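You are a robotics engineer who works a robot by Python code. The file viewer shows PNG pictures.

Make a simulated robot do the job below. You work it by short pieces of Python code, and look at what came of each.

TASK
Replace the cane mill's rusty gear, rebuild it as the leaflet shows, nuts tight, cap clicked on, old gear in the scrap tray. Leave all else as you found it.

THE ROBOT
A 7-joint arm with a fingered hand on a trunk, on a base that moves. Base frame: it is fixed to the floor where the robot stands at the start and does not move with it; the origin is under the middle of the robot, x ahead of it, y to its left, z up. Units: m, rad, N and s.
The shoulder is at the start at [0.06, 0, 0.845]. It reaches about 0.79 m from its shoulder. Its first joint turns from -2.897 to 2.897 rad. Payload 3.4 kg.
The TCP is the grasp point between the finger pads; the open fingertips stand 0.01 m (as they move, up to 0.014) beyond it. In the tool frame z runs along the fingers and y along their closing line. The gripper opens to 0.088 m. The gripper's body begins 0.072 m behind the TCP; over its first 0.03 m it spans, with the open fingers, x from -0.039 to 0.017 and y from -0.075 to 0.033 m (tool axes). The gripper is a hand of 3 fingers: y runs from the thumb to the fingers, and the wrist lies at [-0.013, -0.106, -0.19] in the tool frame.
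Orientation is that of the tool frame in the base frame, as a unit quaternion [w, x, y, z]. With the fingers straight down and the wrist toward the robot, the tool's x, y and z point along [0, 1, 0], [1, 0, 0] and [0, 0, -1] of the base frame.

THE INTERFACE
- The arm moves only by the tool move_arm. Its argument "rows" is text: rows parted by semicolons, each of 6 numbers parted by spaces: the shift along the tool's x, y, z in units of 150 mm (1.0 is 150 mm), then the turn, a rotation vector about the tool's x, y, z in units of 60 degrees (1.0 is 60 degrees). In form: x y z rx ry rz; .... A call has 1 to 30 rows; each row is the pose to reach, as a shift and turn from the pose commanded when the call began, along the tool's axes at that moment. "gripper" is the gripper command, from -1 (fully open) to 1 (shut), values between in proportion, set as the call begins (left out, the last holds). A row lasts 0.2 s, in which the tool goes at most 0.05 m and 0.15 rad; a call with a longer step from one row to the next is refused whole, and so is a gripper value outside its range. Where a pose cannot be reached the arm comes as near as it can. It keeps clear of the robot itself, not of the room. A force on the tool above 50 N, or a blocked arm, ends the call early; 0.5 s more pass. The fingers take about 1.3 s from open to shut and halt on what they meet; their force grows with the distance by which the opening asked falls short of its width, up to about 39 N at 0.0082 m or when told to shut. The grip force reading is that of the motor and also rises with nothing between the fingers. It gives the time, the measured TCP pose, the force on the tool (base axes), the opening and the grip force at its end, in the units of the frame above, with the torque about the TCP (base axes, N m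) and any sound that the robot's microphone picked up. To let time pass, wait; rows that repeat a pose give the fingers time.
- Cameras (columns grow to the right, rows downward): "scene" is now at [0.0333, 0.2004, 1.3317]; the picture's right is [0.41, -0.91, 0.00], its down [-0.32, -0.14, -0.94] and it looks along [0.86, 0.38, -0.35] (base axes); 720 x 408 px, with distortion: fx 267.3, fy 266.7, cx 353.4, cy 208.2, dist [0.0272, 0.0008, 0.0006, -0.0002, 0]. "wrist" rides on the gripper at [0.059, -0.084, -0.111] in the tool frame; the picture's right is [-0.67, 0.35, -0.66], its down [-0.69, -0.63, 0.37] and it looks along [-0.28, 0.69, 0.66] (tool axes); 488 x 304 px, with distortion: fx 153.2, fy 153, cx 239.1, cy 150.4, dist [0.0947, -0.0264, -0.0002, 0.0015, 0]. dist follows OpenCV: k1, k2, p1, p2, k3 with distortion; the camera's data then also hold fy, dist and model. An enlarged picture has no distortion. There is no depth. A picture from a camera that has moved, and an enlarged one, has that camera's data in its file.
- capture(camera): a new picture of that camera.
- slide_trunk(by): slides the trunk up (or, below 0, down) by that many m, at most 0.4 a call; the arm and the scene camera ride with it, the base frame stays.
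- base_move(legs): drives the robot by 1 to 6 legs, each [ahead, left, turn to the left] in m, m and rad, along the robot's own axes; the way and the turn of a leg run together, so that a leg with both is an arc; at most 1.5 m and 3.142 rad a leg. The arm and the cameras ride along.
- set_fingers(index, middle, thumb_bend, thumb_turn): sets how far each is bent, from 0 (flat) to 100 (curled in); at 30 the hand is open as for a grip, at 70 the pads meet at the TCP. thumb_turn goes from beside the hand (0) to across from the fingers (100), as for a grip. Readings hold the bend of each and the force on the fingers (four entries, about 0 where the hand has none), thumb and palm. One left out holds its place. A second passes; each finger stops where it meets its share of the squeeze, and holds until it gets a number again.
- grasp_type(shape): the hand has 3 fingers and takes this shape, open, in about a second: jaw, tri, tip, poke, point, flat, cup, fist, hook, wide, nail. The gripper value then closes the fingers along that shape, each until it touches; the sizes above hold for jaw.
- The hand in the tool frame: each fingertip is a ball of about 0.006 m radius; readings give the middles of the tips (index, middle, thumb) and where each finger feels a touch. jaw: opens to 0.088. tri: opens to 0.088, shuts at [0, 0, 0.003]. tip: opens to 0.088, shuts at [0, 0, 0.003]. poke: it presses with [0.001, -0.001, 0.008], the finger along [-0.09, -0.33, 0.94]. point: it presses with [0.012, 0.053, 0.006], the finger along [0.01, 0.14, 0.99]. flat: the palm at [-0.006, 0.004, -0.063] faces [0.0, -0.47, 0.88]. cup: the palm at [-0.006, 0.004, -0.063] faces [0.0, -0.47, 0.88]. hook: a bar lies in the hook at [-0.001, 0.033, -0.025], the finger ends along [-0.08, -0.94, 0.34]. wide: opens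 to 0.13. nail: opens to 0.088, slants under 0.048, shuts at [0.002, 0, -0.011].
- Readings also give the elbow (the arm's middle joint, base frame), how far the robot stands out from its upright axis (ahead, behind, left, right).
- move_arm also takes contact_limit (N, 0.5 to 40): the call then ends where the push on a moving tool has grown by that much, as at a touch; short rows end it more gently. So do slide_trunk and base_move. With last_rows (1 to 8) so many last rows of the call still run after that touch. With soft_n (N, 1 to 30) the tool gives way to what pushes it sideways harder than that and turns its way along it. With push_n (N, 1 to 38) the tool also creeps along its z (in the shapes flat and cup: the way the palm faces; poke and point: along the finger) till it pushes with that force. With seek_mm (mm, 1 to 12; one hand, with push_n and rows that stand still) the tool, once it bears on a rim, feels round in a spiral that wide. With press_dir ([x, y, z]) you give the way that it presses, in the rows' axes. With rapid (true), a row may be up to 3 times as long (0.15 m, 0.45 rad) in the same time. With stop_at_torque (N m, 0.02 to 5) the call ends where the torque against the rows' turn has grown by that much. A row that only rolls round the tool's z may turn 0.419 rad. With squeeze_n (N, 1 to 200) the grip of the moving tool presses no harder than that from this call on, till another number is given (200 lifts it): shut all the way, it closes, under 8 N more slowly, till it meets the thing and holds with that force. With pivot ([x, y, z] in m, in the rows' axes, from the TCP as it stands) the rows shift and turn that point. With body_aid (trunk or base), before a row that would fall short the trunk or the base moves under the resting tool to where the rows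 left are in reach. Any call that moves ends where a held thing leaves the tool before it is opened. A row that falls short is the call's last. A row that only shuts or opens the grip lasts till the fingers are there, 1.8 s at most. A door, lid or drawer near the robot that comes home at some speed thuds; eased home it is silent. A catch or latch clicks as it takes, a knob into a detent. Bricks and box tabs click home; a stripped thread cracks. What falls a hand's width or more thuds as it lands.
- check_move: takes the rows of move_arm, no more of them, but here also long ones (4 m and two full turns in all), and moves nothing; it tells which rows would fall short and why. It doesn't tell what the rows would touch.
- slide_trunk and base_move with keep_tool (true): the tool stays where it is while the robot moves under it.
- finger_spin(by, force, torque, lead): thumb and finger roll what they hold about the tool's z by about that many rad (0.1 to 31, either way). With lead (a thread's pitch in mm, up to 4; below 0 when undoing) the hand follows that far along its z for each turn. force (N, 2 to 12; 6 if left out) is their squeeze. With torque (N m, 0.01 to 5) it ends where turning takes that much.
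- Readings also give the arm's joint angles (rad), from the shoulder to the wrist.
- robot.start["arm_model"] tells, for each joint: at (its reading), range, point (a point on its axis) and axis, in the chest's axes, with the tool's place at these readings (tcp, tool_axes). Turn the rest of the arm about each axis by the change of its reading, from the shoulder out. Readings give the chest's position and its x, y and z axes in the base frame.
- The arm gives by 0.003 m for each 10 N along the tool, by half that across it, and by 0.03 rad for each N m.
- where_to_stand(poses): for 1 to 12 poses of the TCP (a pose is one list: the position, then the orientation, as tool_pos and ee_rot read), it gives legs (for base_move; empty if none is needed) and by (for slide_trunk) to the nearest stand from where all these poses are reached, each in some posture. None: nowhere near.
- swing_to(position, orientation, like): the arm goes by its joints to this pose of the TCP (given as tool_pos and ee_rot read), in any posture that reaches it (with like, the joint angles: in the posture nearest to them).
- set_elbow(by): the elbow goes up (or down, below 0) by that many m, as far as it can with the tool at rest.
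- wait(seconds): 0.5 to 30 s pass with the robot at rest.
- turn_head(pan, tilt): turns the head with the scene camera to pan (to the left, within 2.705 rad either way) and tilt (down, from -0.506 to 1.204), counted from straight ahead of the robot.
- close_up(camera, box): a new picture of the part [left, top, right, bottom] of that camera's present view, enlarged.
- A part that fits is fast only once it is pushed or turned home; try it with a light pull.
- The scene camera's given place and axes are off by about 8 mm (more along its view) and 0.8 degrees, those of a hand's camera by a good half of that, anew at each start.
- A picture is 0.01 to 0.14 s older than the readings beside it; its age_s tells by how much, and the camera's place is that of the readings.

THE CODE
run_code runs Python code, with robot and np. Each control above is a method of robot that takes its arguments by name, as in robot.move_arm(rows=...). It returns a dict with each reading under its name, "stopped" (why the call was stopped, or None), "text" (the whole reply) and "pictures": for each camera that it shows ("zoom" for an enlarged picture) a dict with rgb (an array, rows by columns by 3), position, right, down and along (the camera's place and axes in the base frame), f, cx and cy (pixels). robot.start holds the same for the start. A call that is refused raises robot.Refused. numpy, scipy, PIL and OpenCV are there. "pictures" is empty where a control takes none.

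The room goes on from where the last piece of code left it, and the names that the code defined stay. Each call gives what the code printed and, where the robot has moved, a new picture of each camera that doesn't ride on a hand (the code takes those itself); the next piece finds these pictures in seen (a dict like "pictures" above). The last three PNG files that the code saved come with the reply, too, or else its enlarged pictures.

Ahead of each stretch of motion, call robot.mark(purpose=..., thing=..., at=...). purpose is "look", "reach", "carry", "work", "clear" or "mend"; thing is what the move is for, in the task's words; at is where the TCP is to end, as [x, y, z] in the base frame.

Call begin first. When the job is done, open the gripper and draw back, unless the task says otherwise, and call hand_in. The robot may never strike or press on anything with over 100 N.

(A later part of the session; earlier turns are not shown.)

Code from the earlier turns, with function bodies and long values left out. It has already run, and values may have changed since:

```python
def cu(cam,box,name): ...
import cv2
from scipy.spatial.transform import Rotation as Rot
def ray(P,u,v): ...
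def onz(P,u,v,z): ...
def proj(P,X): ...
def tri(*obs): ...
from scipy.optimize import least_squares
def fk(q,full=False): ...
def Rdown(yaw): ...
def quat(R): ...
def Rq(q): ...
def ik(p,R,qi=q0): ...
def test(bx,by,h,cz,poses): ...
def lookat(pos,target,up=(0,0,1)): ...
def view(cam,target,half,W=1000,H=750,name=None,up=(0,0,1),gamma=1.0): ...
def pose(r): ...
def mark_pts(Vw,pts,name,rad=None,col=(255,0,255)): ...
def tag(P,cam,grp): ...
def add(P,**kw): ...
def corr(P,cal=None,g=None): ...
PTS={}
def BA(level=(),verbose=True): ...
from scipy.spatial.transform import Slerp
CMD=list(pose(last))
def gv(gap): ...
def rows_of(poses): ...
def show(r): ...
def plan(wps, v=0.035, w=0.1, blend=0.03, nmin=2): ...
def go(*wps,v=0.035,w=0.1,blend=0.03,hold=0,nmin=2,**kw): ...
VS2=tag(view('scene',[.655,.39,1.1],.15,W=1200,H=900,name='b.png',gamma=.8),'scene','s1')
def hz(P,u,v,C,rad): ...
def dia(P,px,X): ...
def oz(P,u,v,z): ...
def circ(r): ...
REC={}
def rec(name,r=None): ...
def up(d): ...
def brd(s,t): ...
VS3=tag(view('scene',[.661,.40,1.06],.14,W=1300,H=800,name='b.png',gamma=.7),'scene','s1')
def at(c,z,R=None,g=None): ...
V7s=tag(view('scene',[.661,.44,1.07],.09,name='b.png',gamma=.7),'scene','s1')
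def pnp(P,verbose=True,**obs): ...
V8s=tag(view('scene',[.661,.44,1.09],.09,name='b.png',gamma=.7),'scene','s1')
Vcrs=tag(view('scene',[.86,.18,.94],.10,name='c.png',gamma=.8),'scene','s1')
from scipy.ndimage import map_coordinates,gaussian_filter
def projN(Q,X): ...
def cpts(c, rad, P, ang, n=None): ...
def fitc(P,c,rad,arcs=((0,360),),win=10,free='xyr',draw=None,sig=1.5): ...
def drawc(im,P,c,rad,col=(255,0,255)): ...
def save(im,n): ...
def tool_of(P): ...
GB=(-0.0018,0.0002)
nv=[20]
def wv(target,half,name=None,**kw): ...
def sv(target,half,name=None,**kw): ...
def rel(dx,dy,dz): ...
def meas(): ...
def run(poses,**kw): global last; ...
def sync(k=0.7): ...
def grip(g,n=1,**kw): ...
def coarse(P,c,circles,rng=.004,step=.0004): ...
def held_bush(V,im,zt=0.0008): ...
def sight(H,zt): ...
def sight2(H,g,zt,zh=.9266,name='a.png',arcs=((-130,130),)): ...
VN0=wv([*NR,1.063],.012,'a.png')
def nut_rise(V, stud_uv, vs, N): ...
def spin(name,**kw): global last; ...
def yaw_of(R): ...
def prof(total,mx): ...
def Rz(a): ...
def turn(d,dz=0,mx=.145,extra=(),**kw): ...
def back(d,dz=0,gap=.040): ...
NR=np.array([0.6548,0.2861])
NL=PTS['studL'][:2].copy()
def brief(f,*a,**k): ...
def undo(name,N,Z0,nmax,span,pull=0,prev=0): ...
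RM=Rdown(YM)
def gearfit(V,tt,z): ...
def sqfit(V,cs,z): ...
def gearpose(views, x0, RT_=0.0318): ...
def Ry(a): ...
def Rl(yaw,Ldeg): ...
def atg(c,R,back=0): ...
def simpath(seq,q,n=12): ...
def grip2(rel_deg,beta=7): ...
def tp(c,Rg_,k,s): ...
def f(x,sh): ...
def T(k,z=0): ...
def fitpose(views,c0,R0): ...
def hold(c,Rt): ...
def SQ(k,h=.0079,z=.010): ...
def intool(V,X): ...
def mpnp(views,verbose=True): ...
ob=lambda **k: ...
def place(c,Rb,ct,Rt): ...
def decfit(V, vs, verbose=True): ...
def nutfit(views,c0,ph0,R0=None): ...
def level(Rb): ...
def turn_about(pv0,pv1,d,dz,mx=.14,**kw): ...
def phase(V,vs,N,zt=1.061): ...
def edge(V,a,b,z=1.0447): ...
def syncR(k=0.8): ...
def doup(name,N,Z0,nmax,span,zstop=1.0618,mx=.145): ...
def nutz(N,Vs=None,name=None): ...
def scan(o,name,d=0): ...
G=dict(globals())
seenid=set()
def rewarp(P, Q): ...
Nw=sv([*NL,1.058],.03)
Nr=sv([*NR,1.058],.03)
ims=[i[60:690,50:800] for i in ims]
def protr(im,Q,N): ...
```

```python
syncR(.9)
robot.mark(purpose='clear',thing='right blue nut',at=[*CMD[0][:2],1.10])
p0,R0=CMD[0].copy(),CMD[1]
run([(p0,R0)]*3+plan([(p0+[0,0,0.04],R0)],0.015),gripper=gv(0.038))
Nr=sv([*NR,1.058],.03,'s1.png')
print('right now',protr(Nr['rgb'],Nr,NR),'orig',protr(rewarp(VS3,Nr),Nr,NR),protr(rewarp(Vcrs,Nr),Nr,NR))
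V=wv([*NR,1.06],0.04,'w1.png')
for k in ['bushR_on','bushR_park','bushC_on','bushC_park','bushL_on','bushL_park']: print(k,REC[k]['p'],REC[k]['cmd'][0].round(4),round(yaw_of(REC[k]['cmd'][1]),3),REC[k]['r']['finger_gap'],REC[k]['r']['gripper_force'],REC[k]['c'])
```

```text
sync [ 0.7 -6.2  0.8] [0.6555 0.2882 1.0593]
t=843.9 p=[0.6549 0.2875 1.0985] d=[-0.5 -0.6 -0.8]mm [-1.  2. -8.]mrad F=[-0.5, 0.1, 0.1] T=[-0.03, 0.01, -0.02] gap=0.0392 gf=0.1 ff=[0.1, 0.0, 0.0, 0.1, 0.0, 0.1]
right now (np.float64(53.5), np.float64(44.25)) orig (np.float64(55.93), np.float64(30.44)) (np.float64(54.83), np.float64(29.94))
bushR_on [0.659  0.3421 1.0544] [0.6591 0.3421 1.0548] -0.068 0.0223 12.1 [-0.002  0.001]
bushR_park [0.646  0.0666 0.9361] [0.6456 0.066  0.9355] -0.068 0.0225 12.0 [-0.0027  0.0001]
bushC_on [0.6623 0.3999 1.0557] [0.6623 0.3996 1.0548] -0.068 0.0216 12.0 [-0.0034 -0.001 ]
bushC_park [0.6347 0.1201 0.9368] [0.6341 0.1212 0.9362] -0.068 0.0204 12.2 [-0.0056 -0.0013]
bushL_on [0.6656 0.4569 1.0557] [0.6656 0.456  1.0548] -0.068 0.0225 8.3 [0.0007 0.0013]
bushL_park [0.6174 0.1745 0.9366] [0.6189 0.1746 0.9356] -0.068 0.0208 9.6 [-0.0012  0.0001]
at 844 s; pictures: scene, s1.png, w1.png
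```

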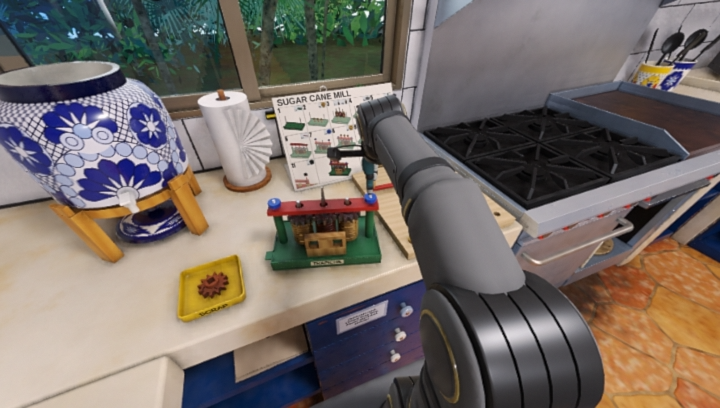

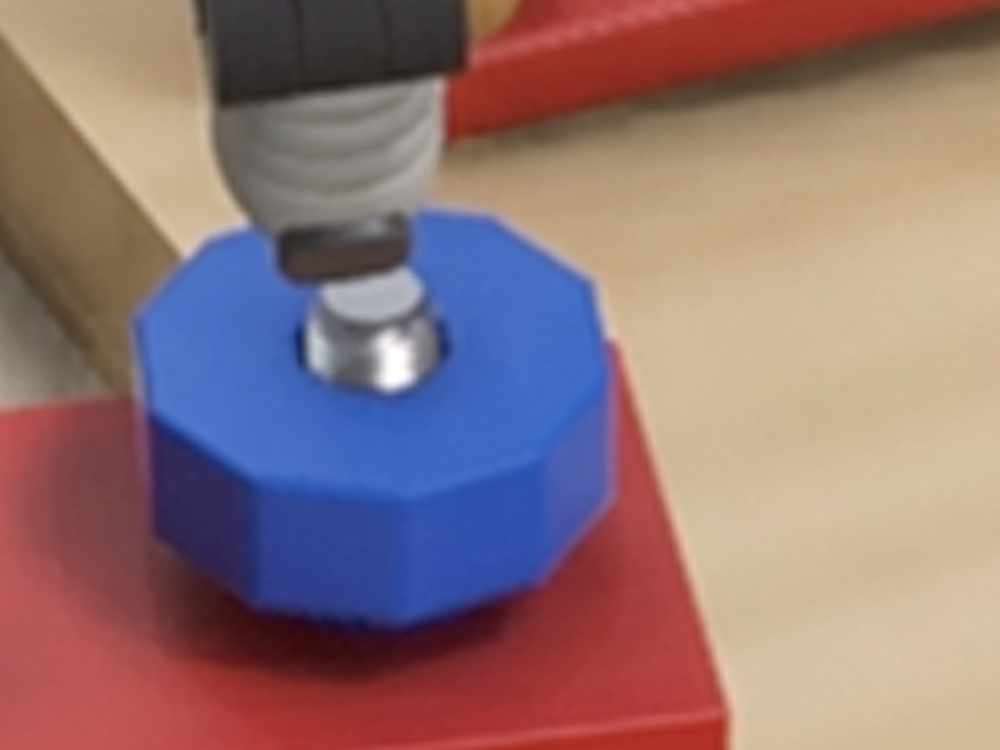

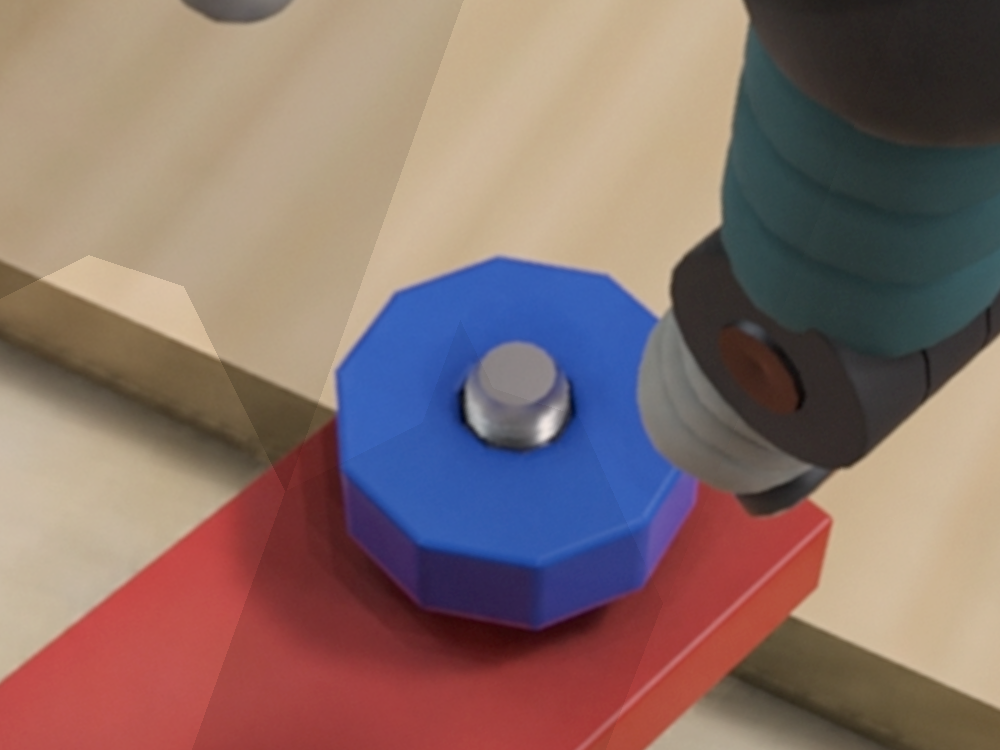

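```python
def protr2(P,N,ph0,back_only=False,name=None):
    Q=corr(P);im=P['rgb'].copy()
    c=coarse(P,[*N,1.0648],[(0,.0030,((0,360),))],rng=.004,step=.0002)
    (x),_=brief(fitc,P,c,.0030,win=6,free='xyr',draw=im)
    img=gaussian_filter(P['rgb'].astype(float),(1.5,1.5,0));H,W=img.shape[:2]
    cam=Q['position'];az=np.arctan2(x[1]-cam[1],x[0]-cam[0]);sc=P['f']/np.linalg.norm(x[:3]-cam)*.001
    def model(y):
        pts=[];nr=[]
        for k in range(10):
            a=y[1]+k*np.pi/5;b=a+np.pi/5;mid=(a+b)/2
            if np.cos(mid-az)<0.45: continue
            A=np.array([x[0]+.0150*np.cos(a),x[1]+.0150*np.sin(a),y[0]]);B=np.array([x[0]+.0150*np.cos(b),x[1]+.0150*np.sin(b),y[0]])
            uv=projN(Q,A+np.linspace(.15,.85,15)[:,None]*(B-A));t=uv[-1]-uv[0];t/=np.linalg.norm(t);pts.append(uv);nr.append(np.tile([t[1],-t[0]],(15,1)))
        return np.vstack(pts),np.vstack(nr)
    y=np.array([1.0608,np.radians(ph0)])
    for w in (1.0*sc,.5*sc,.4*sc):
        uv,nn=model(y);s=np.arange(-w,w,.25);S_=uv[:,None]+s[None,:,None]*nn[:,None]
        ok=(uv[:,0]>w+3)&(uv[:,0]<W-w-3)&(uv[:,1]>w+3)&(uv[:,1]<H-w-3)
        pr=map_coordinates(img[...,0],[S_[...,1],S_[...,0]],order=1);g=np.abs(np.gradient(pr,axis=1));E=uv+s[g.argmax(1)][:,None]*nn
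        so=least_squares(lambda y:(((model(y)[0]-E)*nn).sum(1))[ok] if len(model(y)[0])==len(E) else np.zeros(ok.sum())+99,y,loss='cauchy',f_scale=.7,x_scale=[.001,.1]);y=so.x
    for u,v in E[ok]: cv2.circle(im,(int(u),int(v)),2,(255,255,0),-1)
    if name:save(im,name)
    return dict(protr_mm=round((1.0648-y[0])*1000,3),phase=round(np.degrees(y[1])%36,1),d=round(2*x[3],4),res=round(np.median(abs(so.fun)),2))
Vn=wv([*NR,1.062],0.022)
print('orig wrist',protr2(VN0,NR,32,name='a.png'));print('now wrist',protr2(Vn,NR,28,name='b.png'))
print('orig scene R',protr2(VS3,NR,32),protr2(Vcrs,NR,32));print('L orig',protr2(V8s,NL,32),'now',protr2(sv([*NL,1.06],.03),NL,33))
```

```text
orig wrist {'protr_mm': np.float64(4.355), 'phase': np.float64(32.6), 'd': np.float64(0.006), 'res': np.float64(1.51)}
now wrist {'protr_mm': np.float64(4.374), 'phase': np.float64(28.7), 'd': np.float64(0.006), 'res': np.float64(0.62)}
orig scene R {'protr_mm': np.float64(4.398), 'phase': np.float64(32.3), 'd': np.float64(0.0059), 'res': np.float64(0.13)} {'protr_mm': np.float64(4.439), 'phase': np.float64(32.2), 'd': np.float64(0.006), 'res': np.float64(0.23)}
L orig {'protr_mm': np.float64(4.298), 'phase': np.float64(32.4), 'd': np.float64(0.006), 'res': np.float64(0.18)} now {'protr_mm': np.float64(4.355), 'phase': np.float64(32.5), 'd': np.float64(0.006), 'res': np.float64(0.26)}
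at 844 s; pictures: a.png, b.png
```

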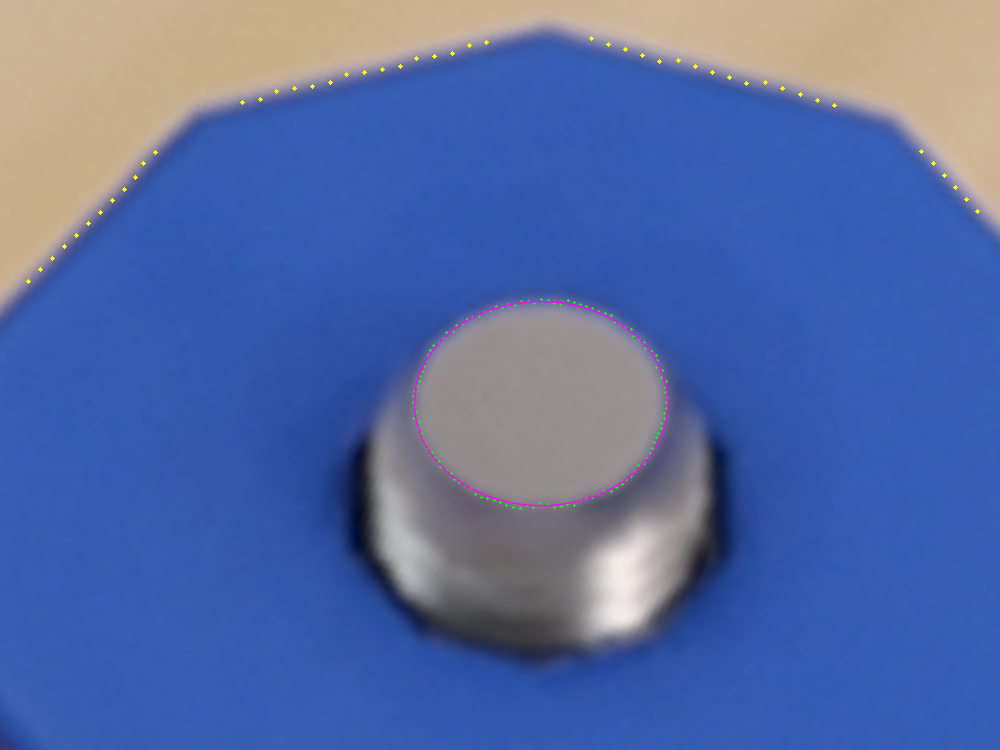

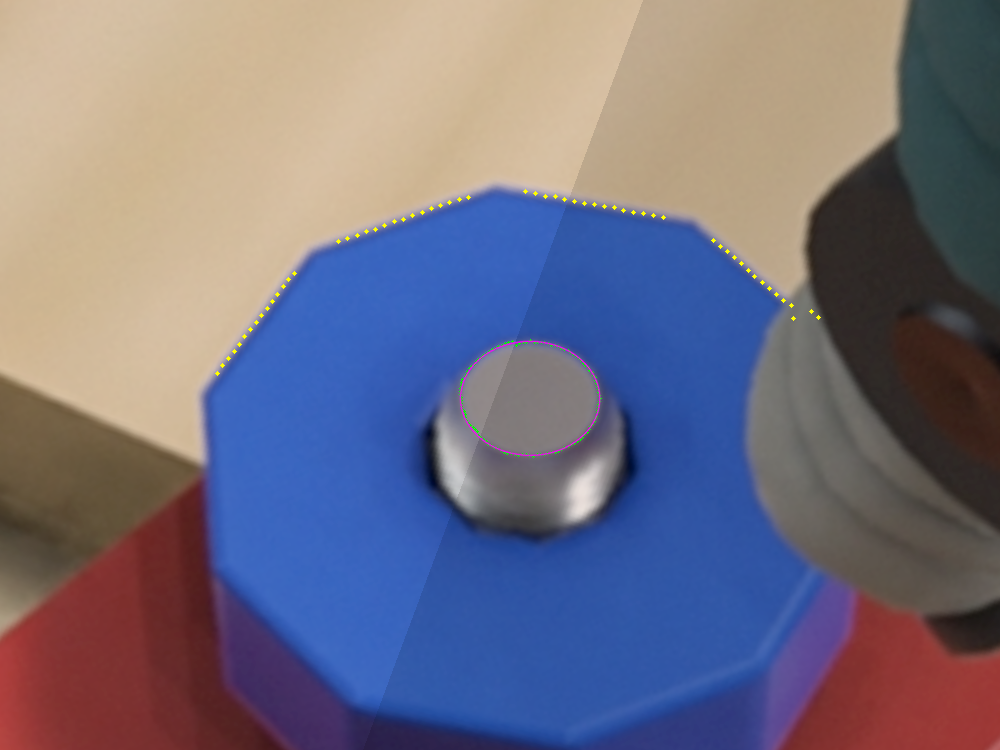

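```python
H1=(0.6195,0.173);H2=(0.6327,0.1183);H3=(0.6454,0.0639)
tg=at(H1,0.966,RM,GB)
robot.mark(purpose='reach',thing='brass bush',at=[tg[0][0],tg[0][1],0.936])
go((np.array([0.63,0.20,1.09]),RM),(tg[0]+[0,0,.05],RM),tg,v=0.035,blend=0.04)
def bushtop(H,zt=0.9346,name='w1.png'):
    V=wv([*H,zt],0.04);im=V['rgb'].copy()
    c=coarse(V,[*H,zt],[(0,.0137,((-110,110),)),(0,.0062,((0,360),))],rng=.005)
    drawc(im,V,c,.0137);drawc(im,V,c,.0062);save(im,name);return V,c
V,c=bushtop(H1);print(c,tool_of(V)[0],CMD[0])
```

```text
t=847.2 p=[0.6185 0.1747 0.9655] d=[-1.  -0.1 -0.5]mm [  2.   5. -10.]mrad F=[-0.1, -0.3, -1.0] T=[0.0, -0.03, 0.01] gap=0.0392 gf=0.1 ff=[0.1, 0.0, 0.1, 0.1, 0.1, 0.1]
[0.6177 0.1744 0.9346] [0.6181 0.1751 0.9659] [0.6194 0.1748 0.966 ]
at 847 s; pictures: scene, w1.png
```

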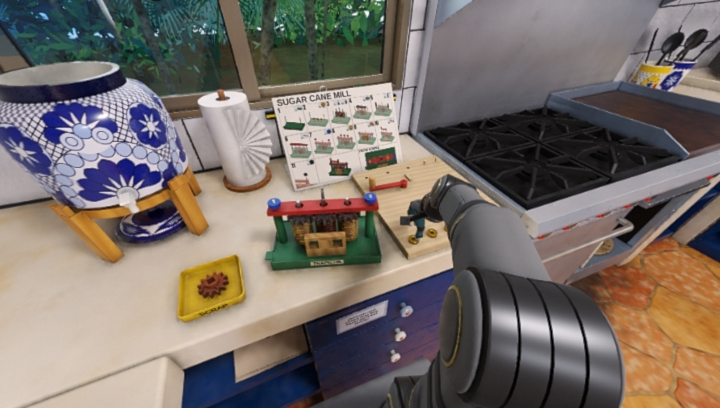

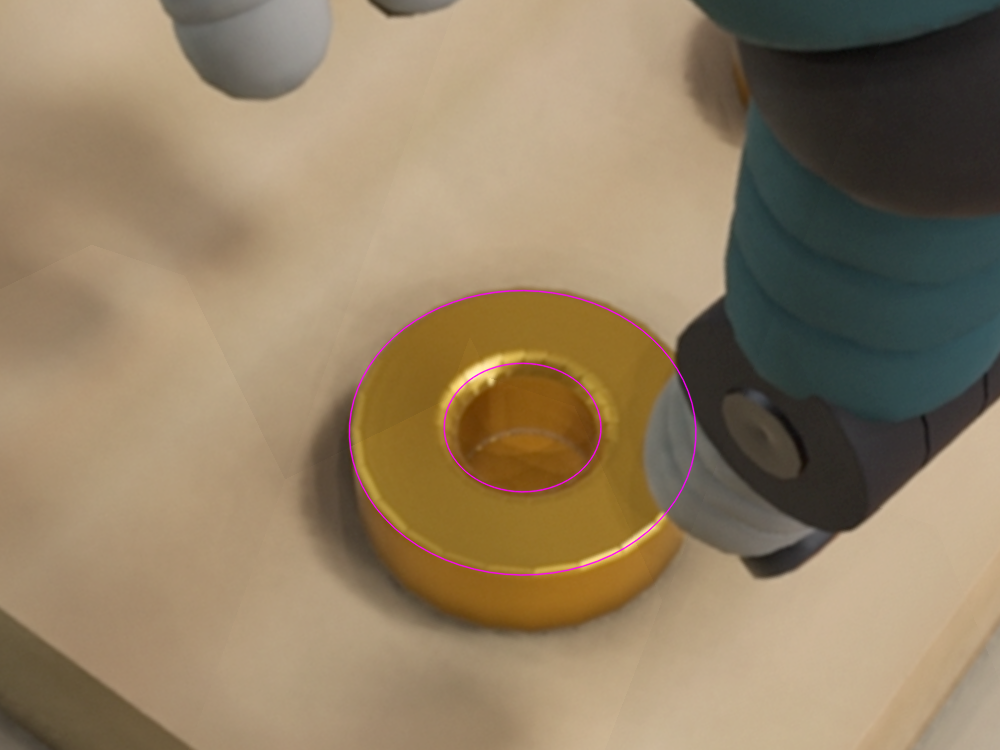

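```python
syncR(.7)
tg=at((0.6186,0.1736),0.9362,RM,GB)
go(tg,v=0.013,contact_limit=4)
r=grip(1,1,squeeze_n=11)
V=wv(CMD[0],0.04,'w0.png')
SHL=np.array([0.6665,0.4544]);SHM=np.array([0.6623,0.3971]);SHR=np.array([0.6591,0.3407])
if r['gripper_force']>5 and 0.017<r['finger_gap']<0.027:
    tg=at(SHL,1.087,RM,GB)
    robot.mark(purpose='carry',thing='brass bush to the left shaft',at=[tg[0][0],tg[0][1],1.055])
    go(up(0.02),v=0.012,contact_limit=8)
    go(up(0.05),(np.array([0.625,0.22,1.13]),RM),(np.array([0.655,0.40,1.14]),RM),(tg[0]+[0,0,.04],RM),tg,v=0.04,blend=0.04)
    V=wv([*SHL,1.066],0.04,'w1.png');S=sv([*SHL,1.066],0.04,'s1.png')
```

```text
sync [ 1.1  4.3 -6.7] [0.6188 0.1747 0.9657]
t=848.9 p=[0.619  0.1736 0.9375] d=[ 0.5 -1.8  1.3]mm [-1. -5. -1.]mrad F=[0.0, 0.6, 0.4] T=[0.0, 0.01, 0.0] gap=0.0392 gf=0.0 ff=[0.1, 0.0, 0.0, 0.0, 0.0, 0.0]
t=850.8 p=[0.6193 0.1736 0.9373] d=[ 0.8 -1.8  1.1]mm [-1. -5. -1.]mrad F=[0.67, 0.26, -0.1] T=[0.0, -0.03, -0.02] gap=0.0219 gf=8.6 ff=[4.8, 2.3, 0.0, 0.1, 6.6, 0.0]
    touch [[0.0039, 0.0126, 0.0033], [-0.0075, 0.0121, 0.0029], [-0.0002, -0.0133, 0.0024]]
t=852.2 p=[0.619  0.1754 0.9549] d=[ 0.4  0.  -1.3]mm [-1. -5. -3.]mrad F=[-0.6, 0.6, 0.0] T=[-0.01, -0.02, 0.01] gap=0.0175 gf=11.0 ff=[6.4, 2.3, 0.0, 0.1, 9.1, 0.0]
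    touch [[0.0031, 0.01, 0.0039], [-0.0083, 0.0099, 0.0032], [-0.0049, -0.0161, 0.0089]]
t=856.0 p=[0.668  0.4557 1.0861] d=[ 1.6 -0.5 -0.9]mm [-1. -4. -3.]mrad F=[0.4, -0.1, -0.2] T=[0.01, 0.02, 0.03] gap=0.0169 gf=11.2 ff=[6.6, 2.2, 0.0, 0.0, 8.9, 0.0]
    touch [[0.003, 0.0089, 0.0041], [-0.0089, 0.0097, 0.0028], [-0.0035, -0.0154, 0.0093]]
at 856 s; pictures: scene, w0.png, w1.png, s1.png
```

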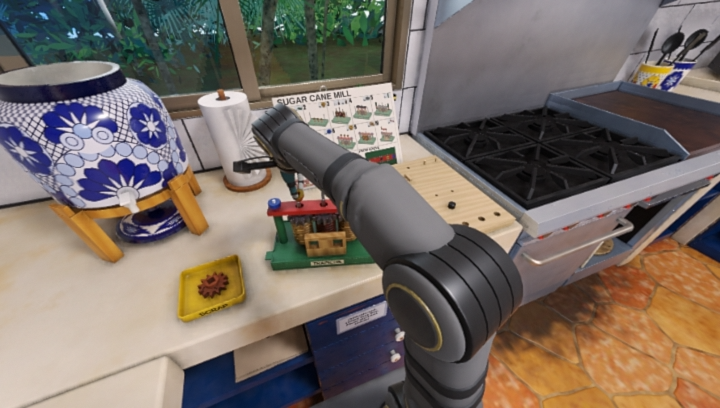

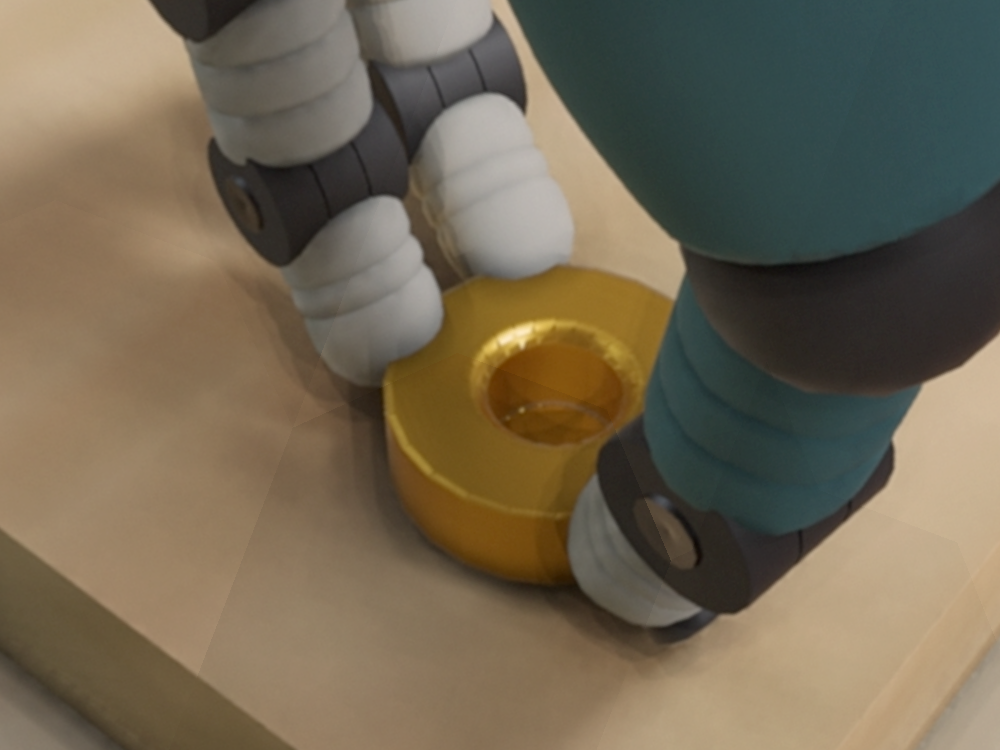

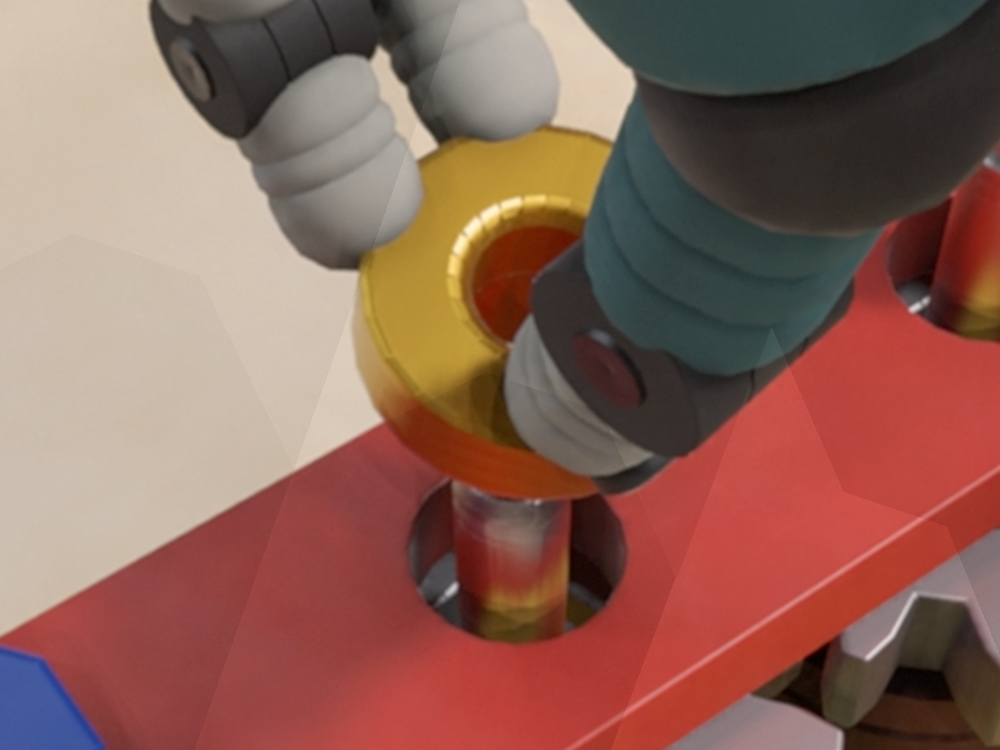

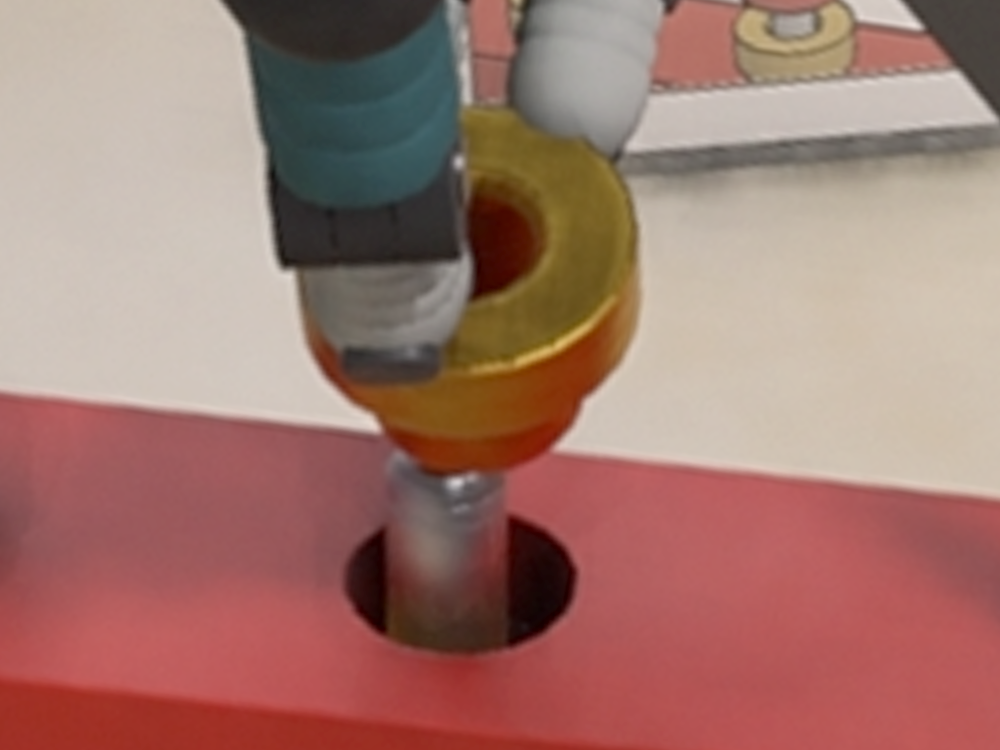

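```python
def circfit(views,c0,R0,dims):
    # views: (P,{key:[uv...]}); dims: key->(r,z)
    a=np.radians(np.arange(0,360,1.))
    def f(x):
        R=Rot.from_rotvec([x[3],x[4],0]).as_matrix()@R0;res=[]
        for P,ob_ in views:
            Q=corr(P);sc=P['f']*.0003/np.linalg.norm(c0-P['position'])
            for k,pts in ob_.items():
                r,z=dims[k];uv=projN(Q,c0+x[:3]+np.c_[r*np.cos(a),r*np.sin(a),z+0*a]@R.T);cen=uv.mean(0)
                for q in np.array(pts,float):
                    i=np.argmin(np.linalg.norm(uv-q,axis=1));t=uv[(i+1)%360]-uv[i-1];n=np.array([t[1],-t[0]])/np.linalg.norm(t)
                    res.append((q-uv[i])@n/sc)
        return np.array(res)
    s=least_squares(f,np.zeros(5),x_scale=[.001]*3+[.05]*2,loss='soft_l1');R=Rot.from_rotvec([s.x[3],s.x[4],0]).as_matrix()@R0
    print('centre',c0+s.x[:3],'normal',R[:,2],'tilt',np.degrees(np.arccos(R[2,2])).round(1),'rms',np.sqrt(np.mean(s.fun**2)).round(2))
    return c0+s.x[:3],R
BD=dict(top=(.0136,0),bo=(.0071,0),bi=(.0057,-.0013),fb=(.0139,-.008),bb=(.0082,-.019))
V2=wv([*SHL,1.05],0.09,'w2.png')
def drawb(P,c,R,dims,name):
    im=P['rgb'].copy();a=np.radians(np.arange(0,360,3.))
    for k,(r,z) in dims.items():
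        uv=projN(corr(P),c+np.c_[r*np.cos(a),r*np.sin(a),z+0*a]@R.T);cv2.polylines(im,[np.round(uv).astype(np.int32)],True,(0,255,255),1)
    save(im,name)
obV=dict(top=[(440,145),(545,127),(610,142),(372,255),(363,290),(372,340),(400,390),(445,425),(500,447)],bo=[(448,270),(465,222),(500,201),(540,195),(585,205),(460,315),(490,342)],bi=[(472,285),(490,245),(540,227),(580,236),(490,330)],fb=[(385,425),(440,470),(500,495),(560,498)])
obS=dict(top=[(470,106),(510,110),(600,150),(630,200),(635,250),(615,300),(575,335),(520,362),(460,375)],bo=[(480,170),(530,185),(550,235),(530,280),(490,305)],bi=[(480,193),(520,205),(535,240),(515,278),(480,297)],fb=[(620,360),(580,398),(520,428),(460,438),(400,425),(345,390),(312,345)],bb=[(560,440),(520,465),(470,473),(425,466)])
c,Rb=circfit([(V,obV),(S,obS)],np.array([*SHL,1.082]),Ry(-0.25),BD)
print(oz(S,461,581,1.0447),PTS['hL'])
```

```text
centre [0.6653 0.4531 1.081 ] normal [-0.2402  0.0764  0.9677] tilt 14.6 rms 1.26
[0.6666 0.4536 1.0447] [0.6666 0.4536 1.0447]
at 856 s; pictures: w2.png
```

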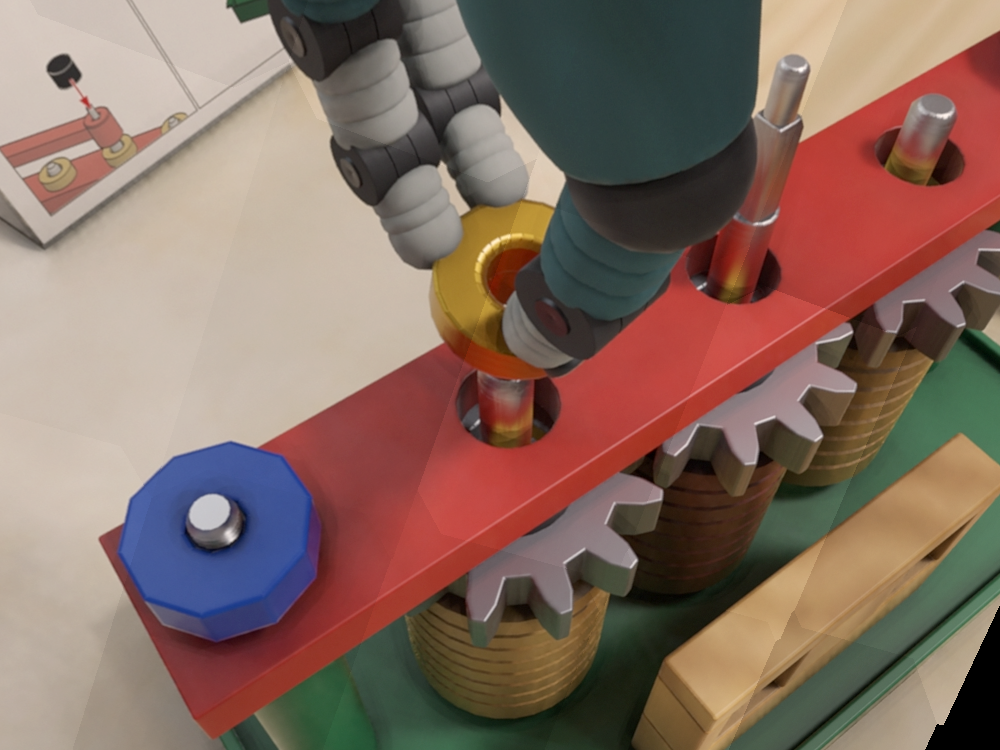

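```python
mpnp([(V2,dict(studL=(211,513),pin=(793,64),shR=(935,104),hL=(508,407),brFL=(196,717),brBL=(99,539),fpBR=(962,433),fpBL=(667,660))),(V,dict(hL=(517,553)))])
c,Rb=circfit([(V,obV),(S,obS)],np.array([*SHL,1.082]),Ry(-0.25),BD)
drawb(V,c,Rb,BD,'a.png');drawb(S,c,Rb,BD,'b.png')
print('bottom',c+Rb@[0,0,-.019],'in tool',intool(V,c))
print(oz(V2,935,104,1.0582),oz(V2,793,64,1.0956),oz(V2,920,157,1.0447),oz(V2,733,271,1.0447))
```

```text
pnp [-0.4 -0.2  1.9  0.6  1.6 -0.4] res [-0.2 -0.1 -0.9 -1.5 -0.1  1.8  0.5 -2.2  0.6  1.8  0.  -0.3  0.7 -0.4 -1.1  1.2  0.6 -0.9]
centre [0.6648 0.4528 1.0818] normal [-0.2495  0.0735  0.9656] tilt 15.1 rms 1.21
bottom [0.6695 0.4514 1.0635] in tool [-0.0027 -0.003   0.0054]
[0.6599 0.3402 1.0582] [0.6621 0.3973 1.0956] [0.658  0.3404 1.0447] [0.662  0.3975 1.0447]
at 856 s; pictures: a.png, b.png
```

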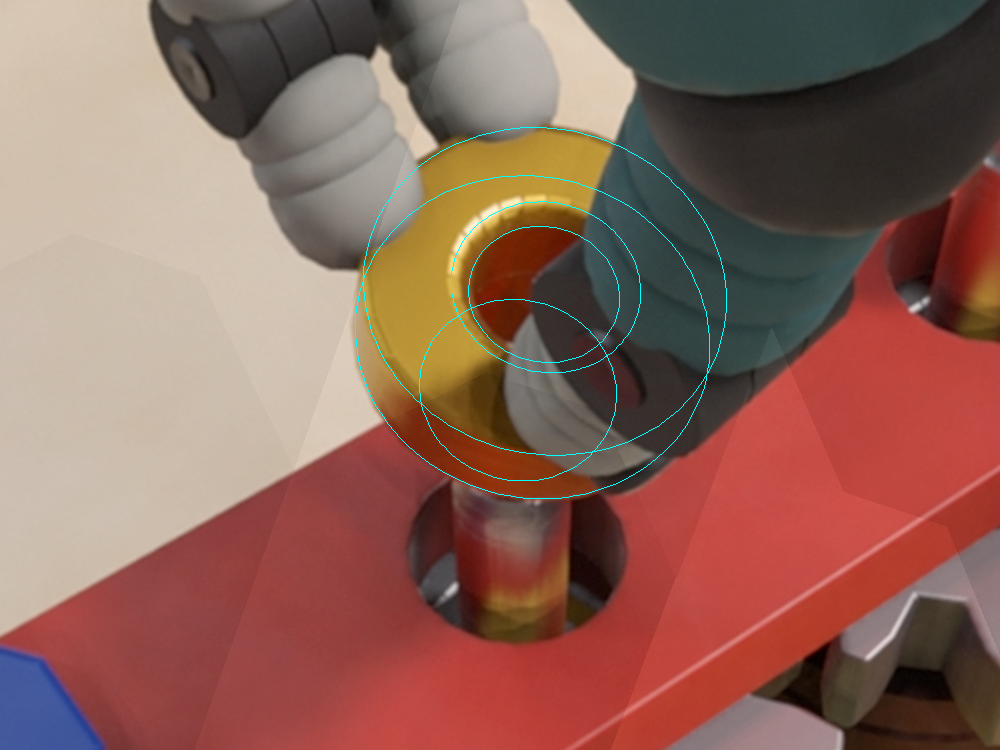

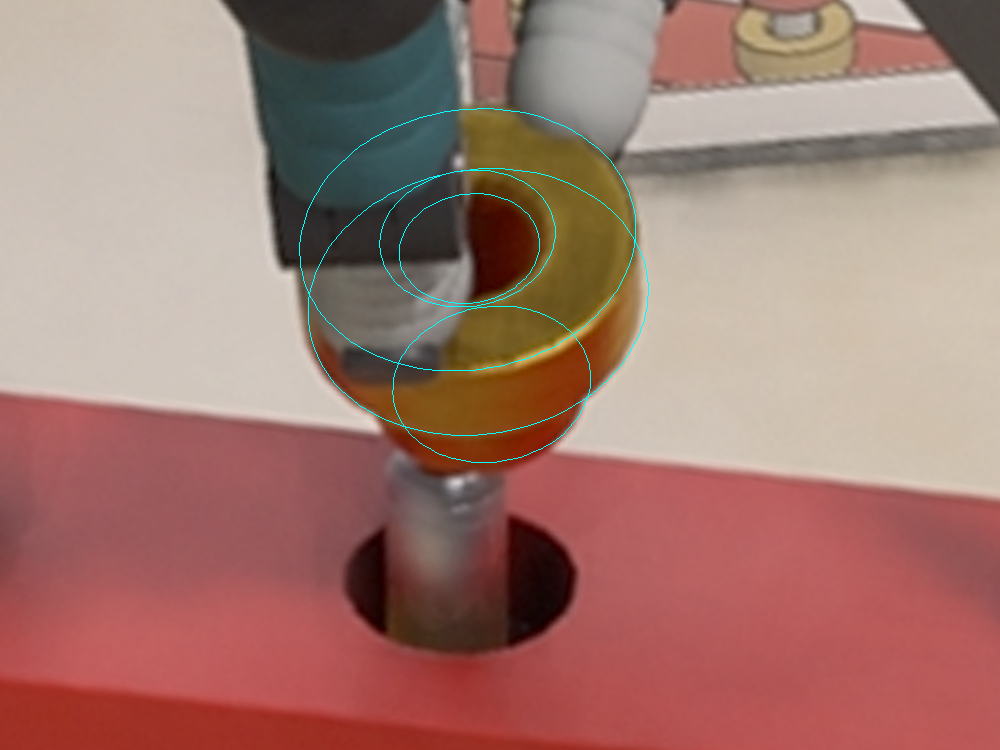

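```python
BD=dict(top=(.0136,0),bo=(.0071,0),bi=(.0057,-.0013),fb=(.0137,-.008),bb=(.0080,-.0203))
obS['bb']=[(572,425),(560,440),(540,456),(520,465),(470,473),(425,466),(400,450),(388,435)]
obS['fb']+=[(641,300),(303,310)]
c,Rb=circfit([(V,obV),(S,obS)],np.array([*SHL,1.082]),Ry(-0.25),BD)
Rt=level(Rb);tgc=[0.6665,0.4542,1.0825]
t1=place(c,Rb,tgc,Rt)
pm=(CMD[0]+t1[0])/2+[0,0,.001];Rm_=Slerp([0,1],Rot.from_matrix([CMD[1],t1[1]]))(.5).as_matrix()
go((pm,Rm_),t1,v=0.003,w=0.05,contact_limit=2)
V=wv([*SHL,1.066],0.04,'w1.png');S=sv([*SHL,1.066],0.04,'s1.png')
```

```text
centre [0.6647 0.4528 1.0819] normal [-0.2447  0.0401  0.9688] tilt 14.4 rms 1.09
t=858.6 p=[0.6684 0.456  1.0884] d=[-1.  -1.4  1.2]mm [-1.  1.  1.]mrad F=[0.3, -0.3, -0.3] T=[0.02, 0.05, -0.01] gap=0.0159 gf=10.5 ff=[6.7, 2.9, 0.0, 0.0, 9.5, 0.0]
    touch [[0.0029, 0.0093, 0.0036], [-0.0091, 0.0113, 0.004], [-0.0035, -0.0143, 0.0093]]
at 859 s; pictures: scene, w1.png, s1.png
```

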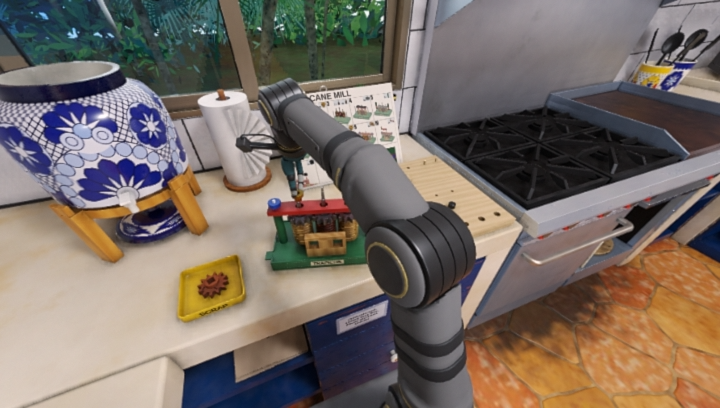

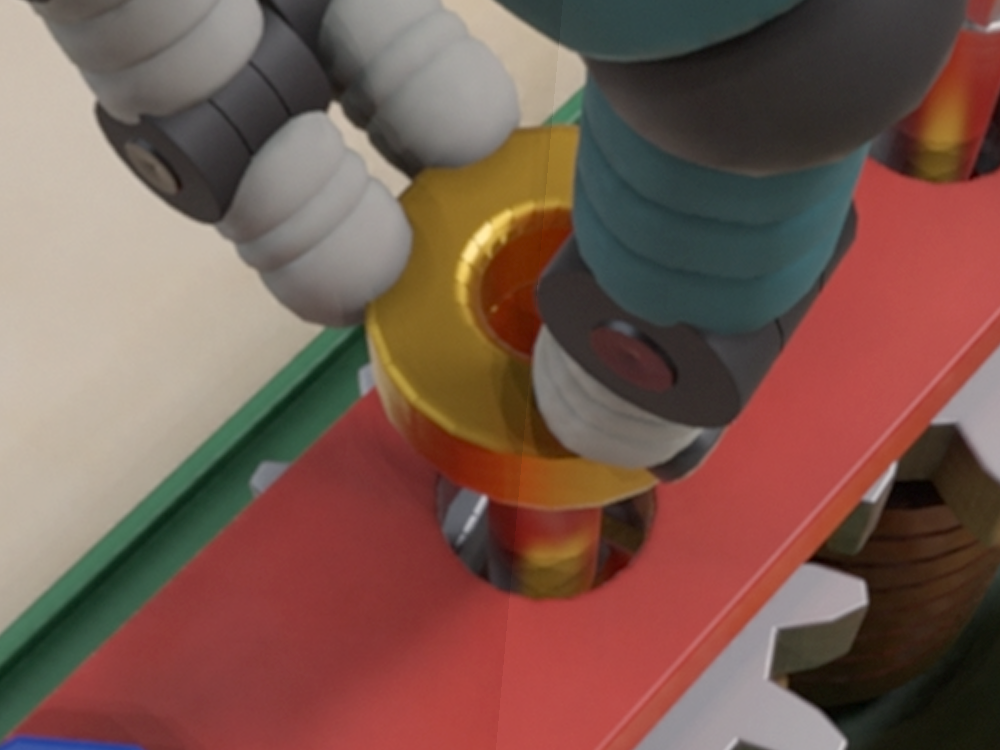

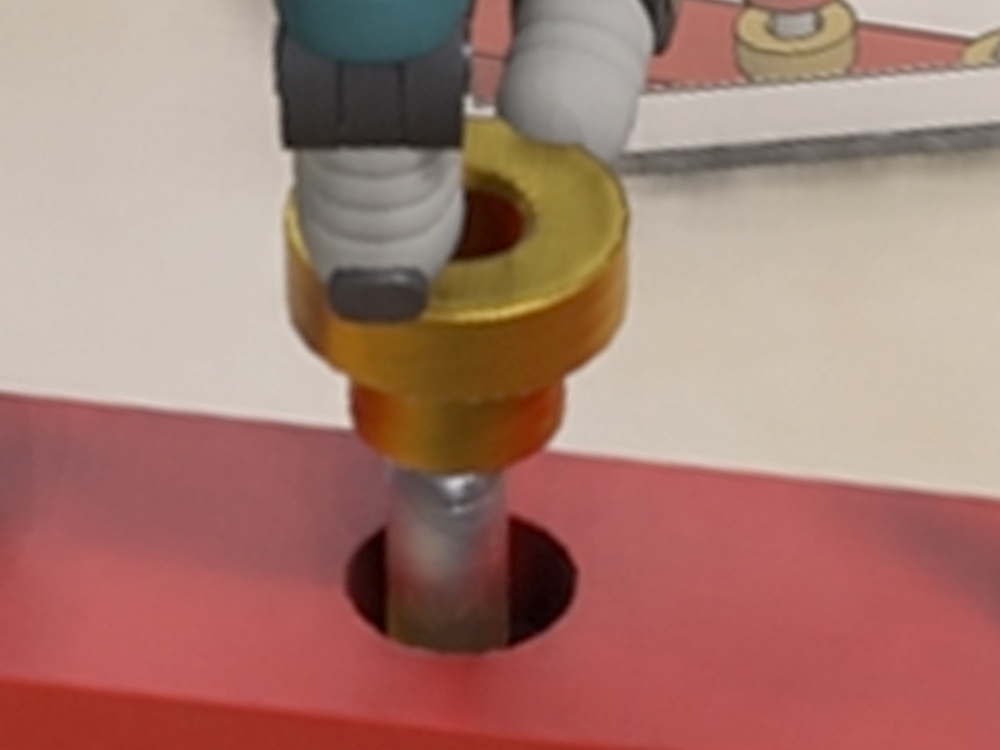

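```python
PTS['hM']=np.array([0.6623,0.3970,1.0447])
V2=wv([*SHL,1.05],0.09,'w2.png')
obV=dict(top=[(417,178),(520,129),(570,125),(372,305),(375,345),(400,390),(450,432),(520,455),(580,460)],bo=[(457,280),(475,232),(520,206),(560,201),(470,320),(510,355)],bi=[(482,295),(500,250),(545,228),(500,335)],fb=[(400,430),(450,480),(510,505),(560,509),(620,500)])
obS=dict(top=[(475,119),(510,124),(600,162),(622,190),(627,220),(605,270),(550,305),(480,321),(287,225),(292,195)],bo=[(480,170),(520,185),(540,220),(520,255)],bi=[(480,188),(515,205),(524,228),(500,252),(465,260)],fb=[(626,310),(600,355),(550,385),(460,401),(380,388),(320,355),(290,305)],bb=[(555,435),(520,462),(460,475),(400,463),(365,438)])
```

```text
at 859 s; pictures: w2.png
```

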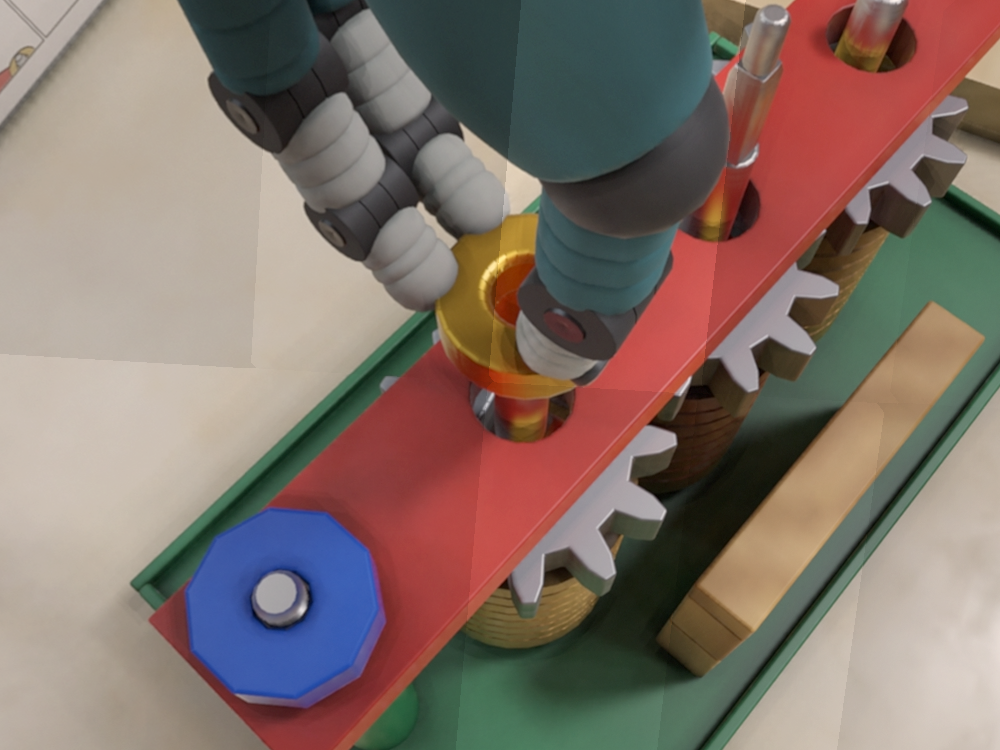

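```python
mpnp([(V2,dict(studL=(276,594),pin=(773,14),hL=(523,397),brBL=(149,620),fpBR=(931,301),fpFR=(984,339),fpBL=(696,584))),(V,dict(hL=(547,506)))])
c,Rb=circfit([(V,obV),(S,obS)],np.array([*SHL,1.0825]),np.eye(3),BD)
print('bottom',c+Rb@[0,0,-.02]);drawb(V,c,Rb,BD,'a.png')
```

```text
pnp [ 1.9  0.5 -0.3  0.2  2.4 -0.7] res [ 0.5  0.2 -1.8  1.3 -0.5 -1.9  0.2  0.2  0.9  0.6  0.4 -0.7 -0.1  2.1 -0.1 -2.2]
centre [0.6666 0.4536 1.0825] normal [-0.0071 -0.0065  1.    ] tilt 0.6 rms 1.11
bottom [0.6667 0.4538 1.0625]
at 859 s; pictures: a.png
```

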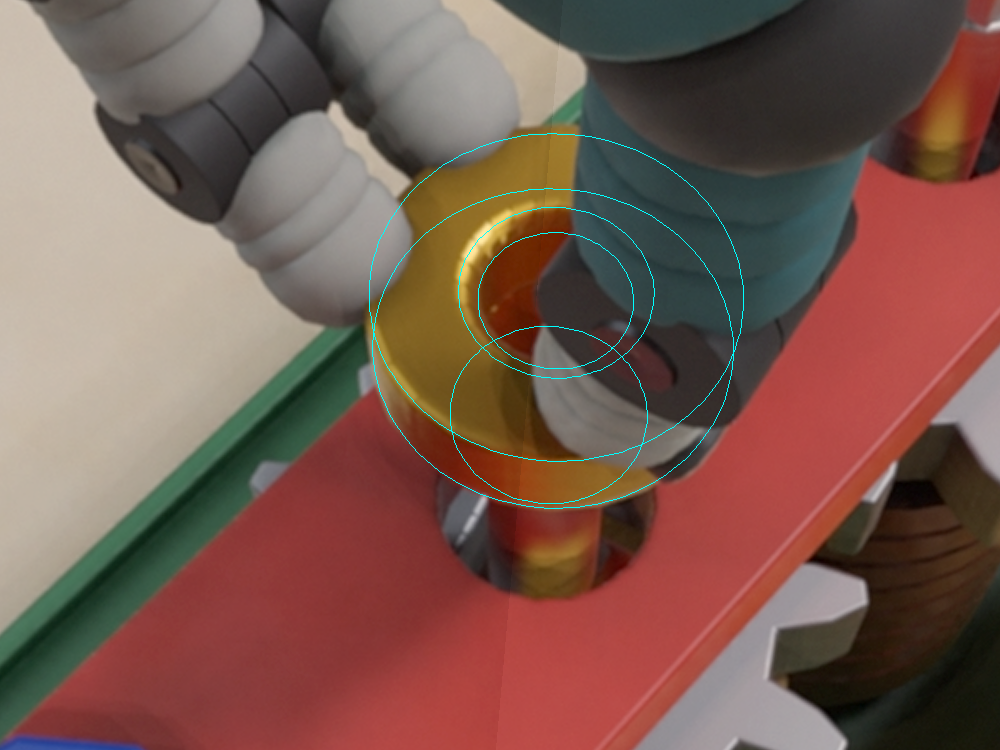

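```python
go(rel(-0.0002,0.0004,-0.003),rel(-0.0002,0.0003,-0.031),v=0.0035,blend=0.002,contact_limit=2.5)
V=wv([*SHL,1.05],0.04,'w1.png');S=sv([*SHL,1.05],0.04,'s1.png')
```

```text
t=861.8 p=[0.6688 0.4582 1.0586] d=[-0.5  0.5  0. ]mm [-0. -0. -1.]mrad F=[0.6, 0.0, 1.8] T=[0.0, -0.01, -0.04] gap=0.0146 gf=11.0 ff=[6.4, 3.2, 0.0, 0.0, 9.6, 0.0]
   STOP stopped in row 12: the force on the tool changed by as much as was asked; the commanded pose now lies on the row's line, as far along as the tool got
    touch [[0.0034, 0.0096, 0.0043], [-0.0088, 0.0111, 0.004], [-0.0053, -0.0156, 0.0084]]
at 862 s; pictures: scene, w1.png, s1.png
```

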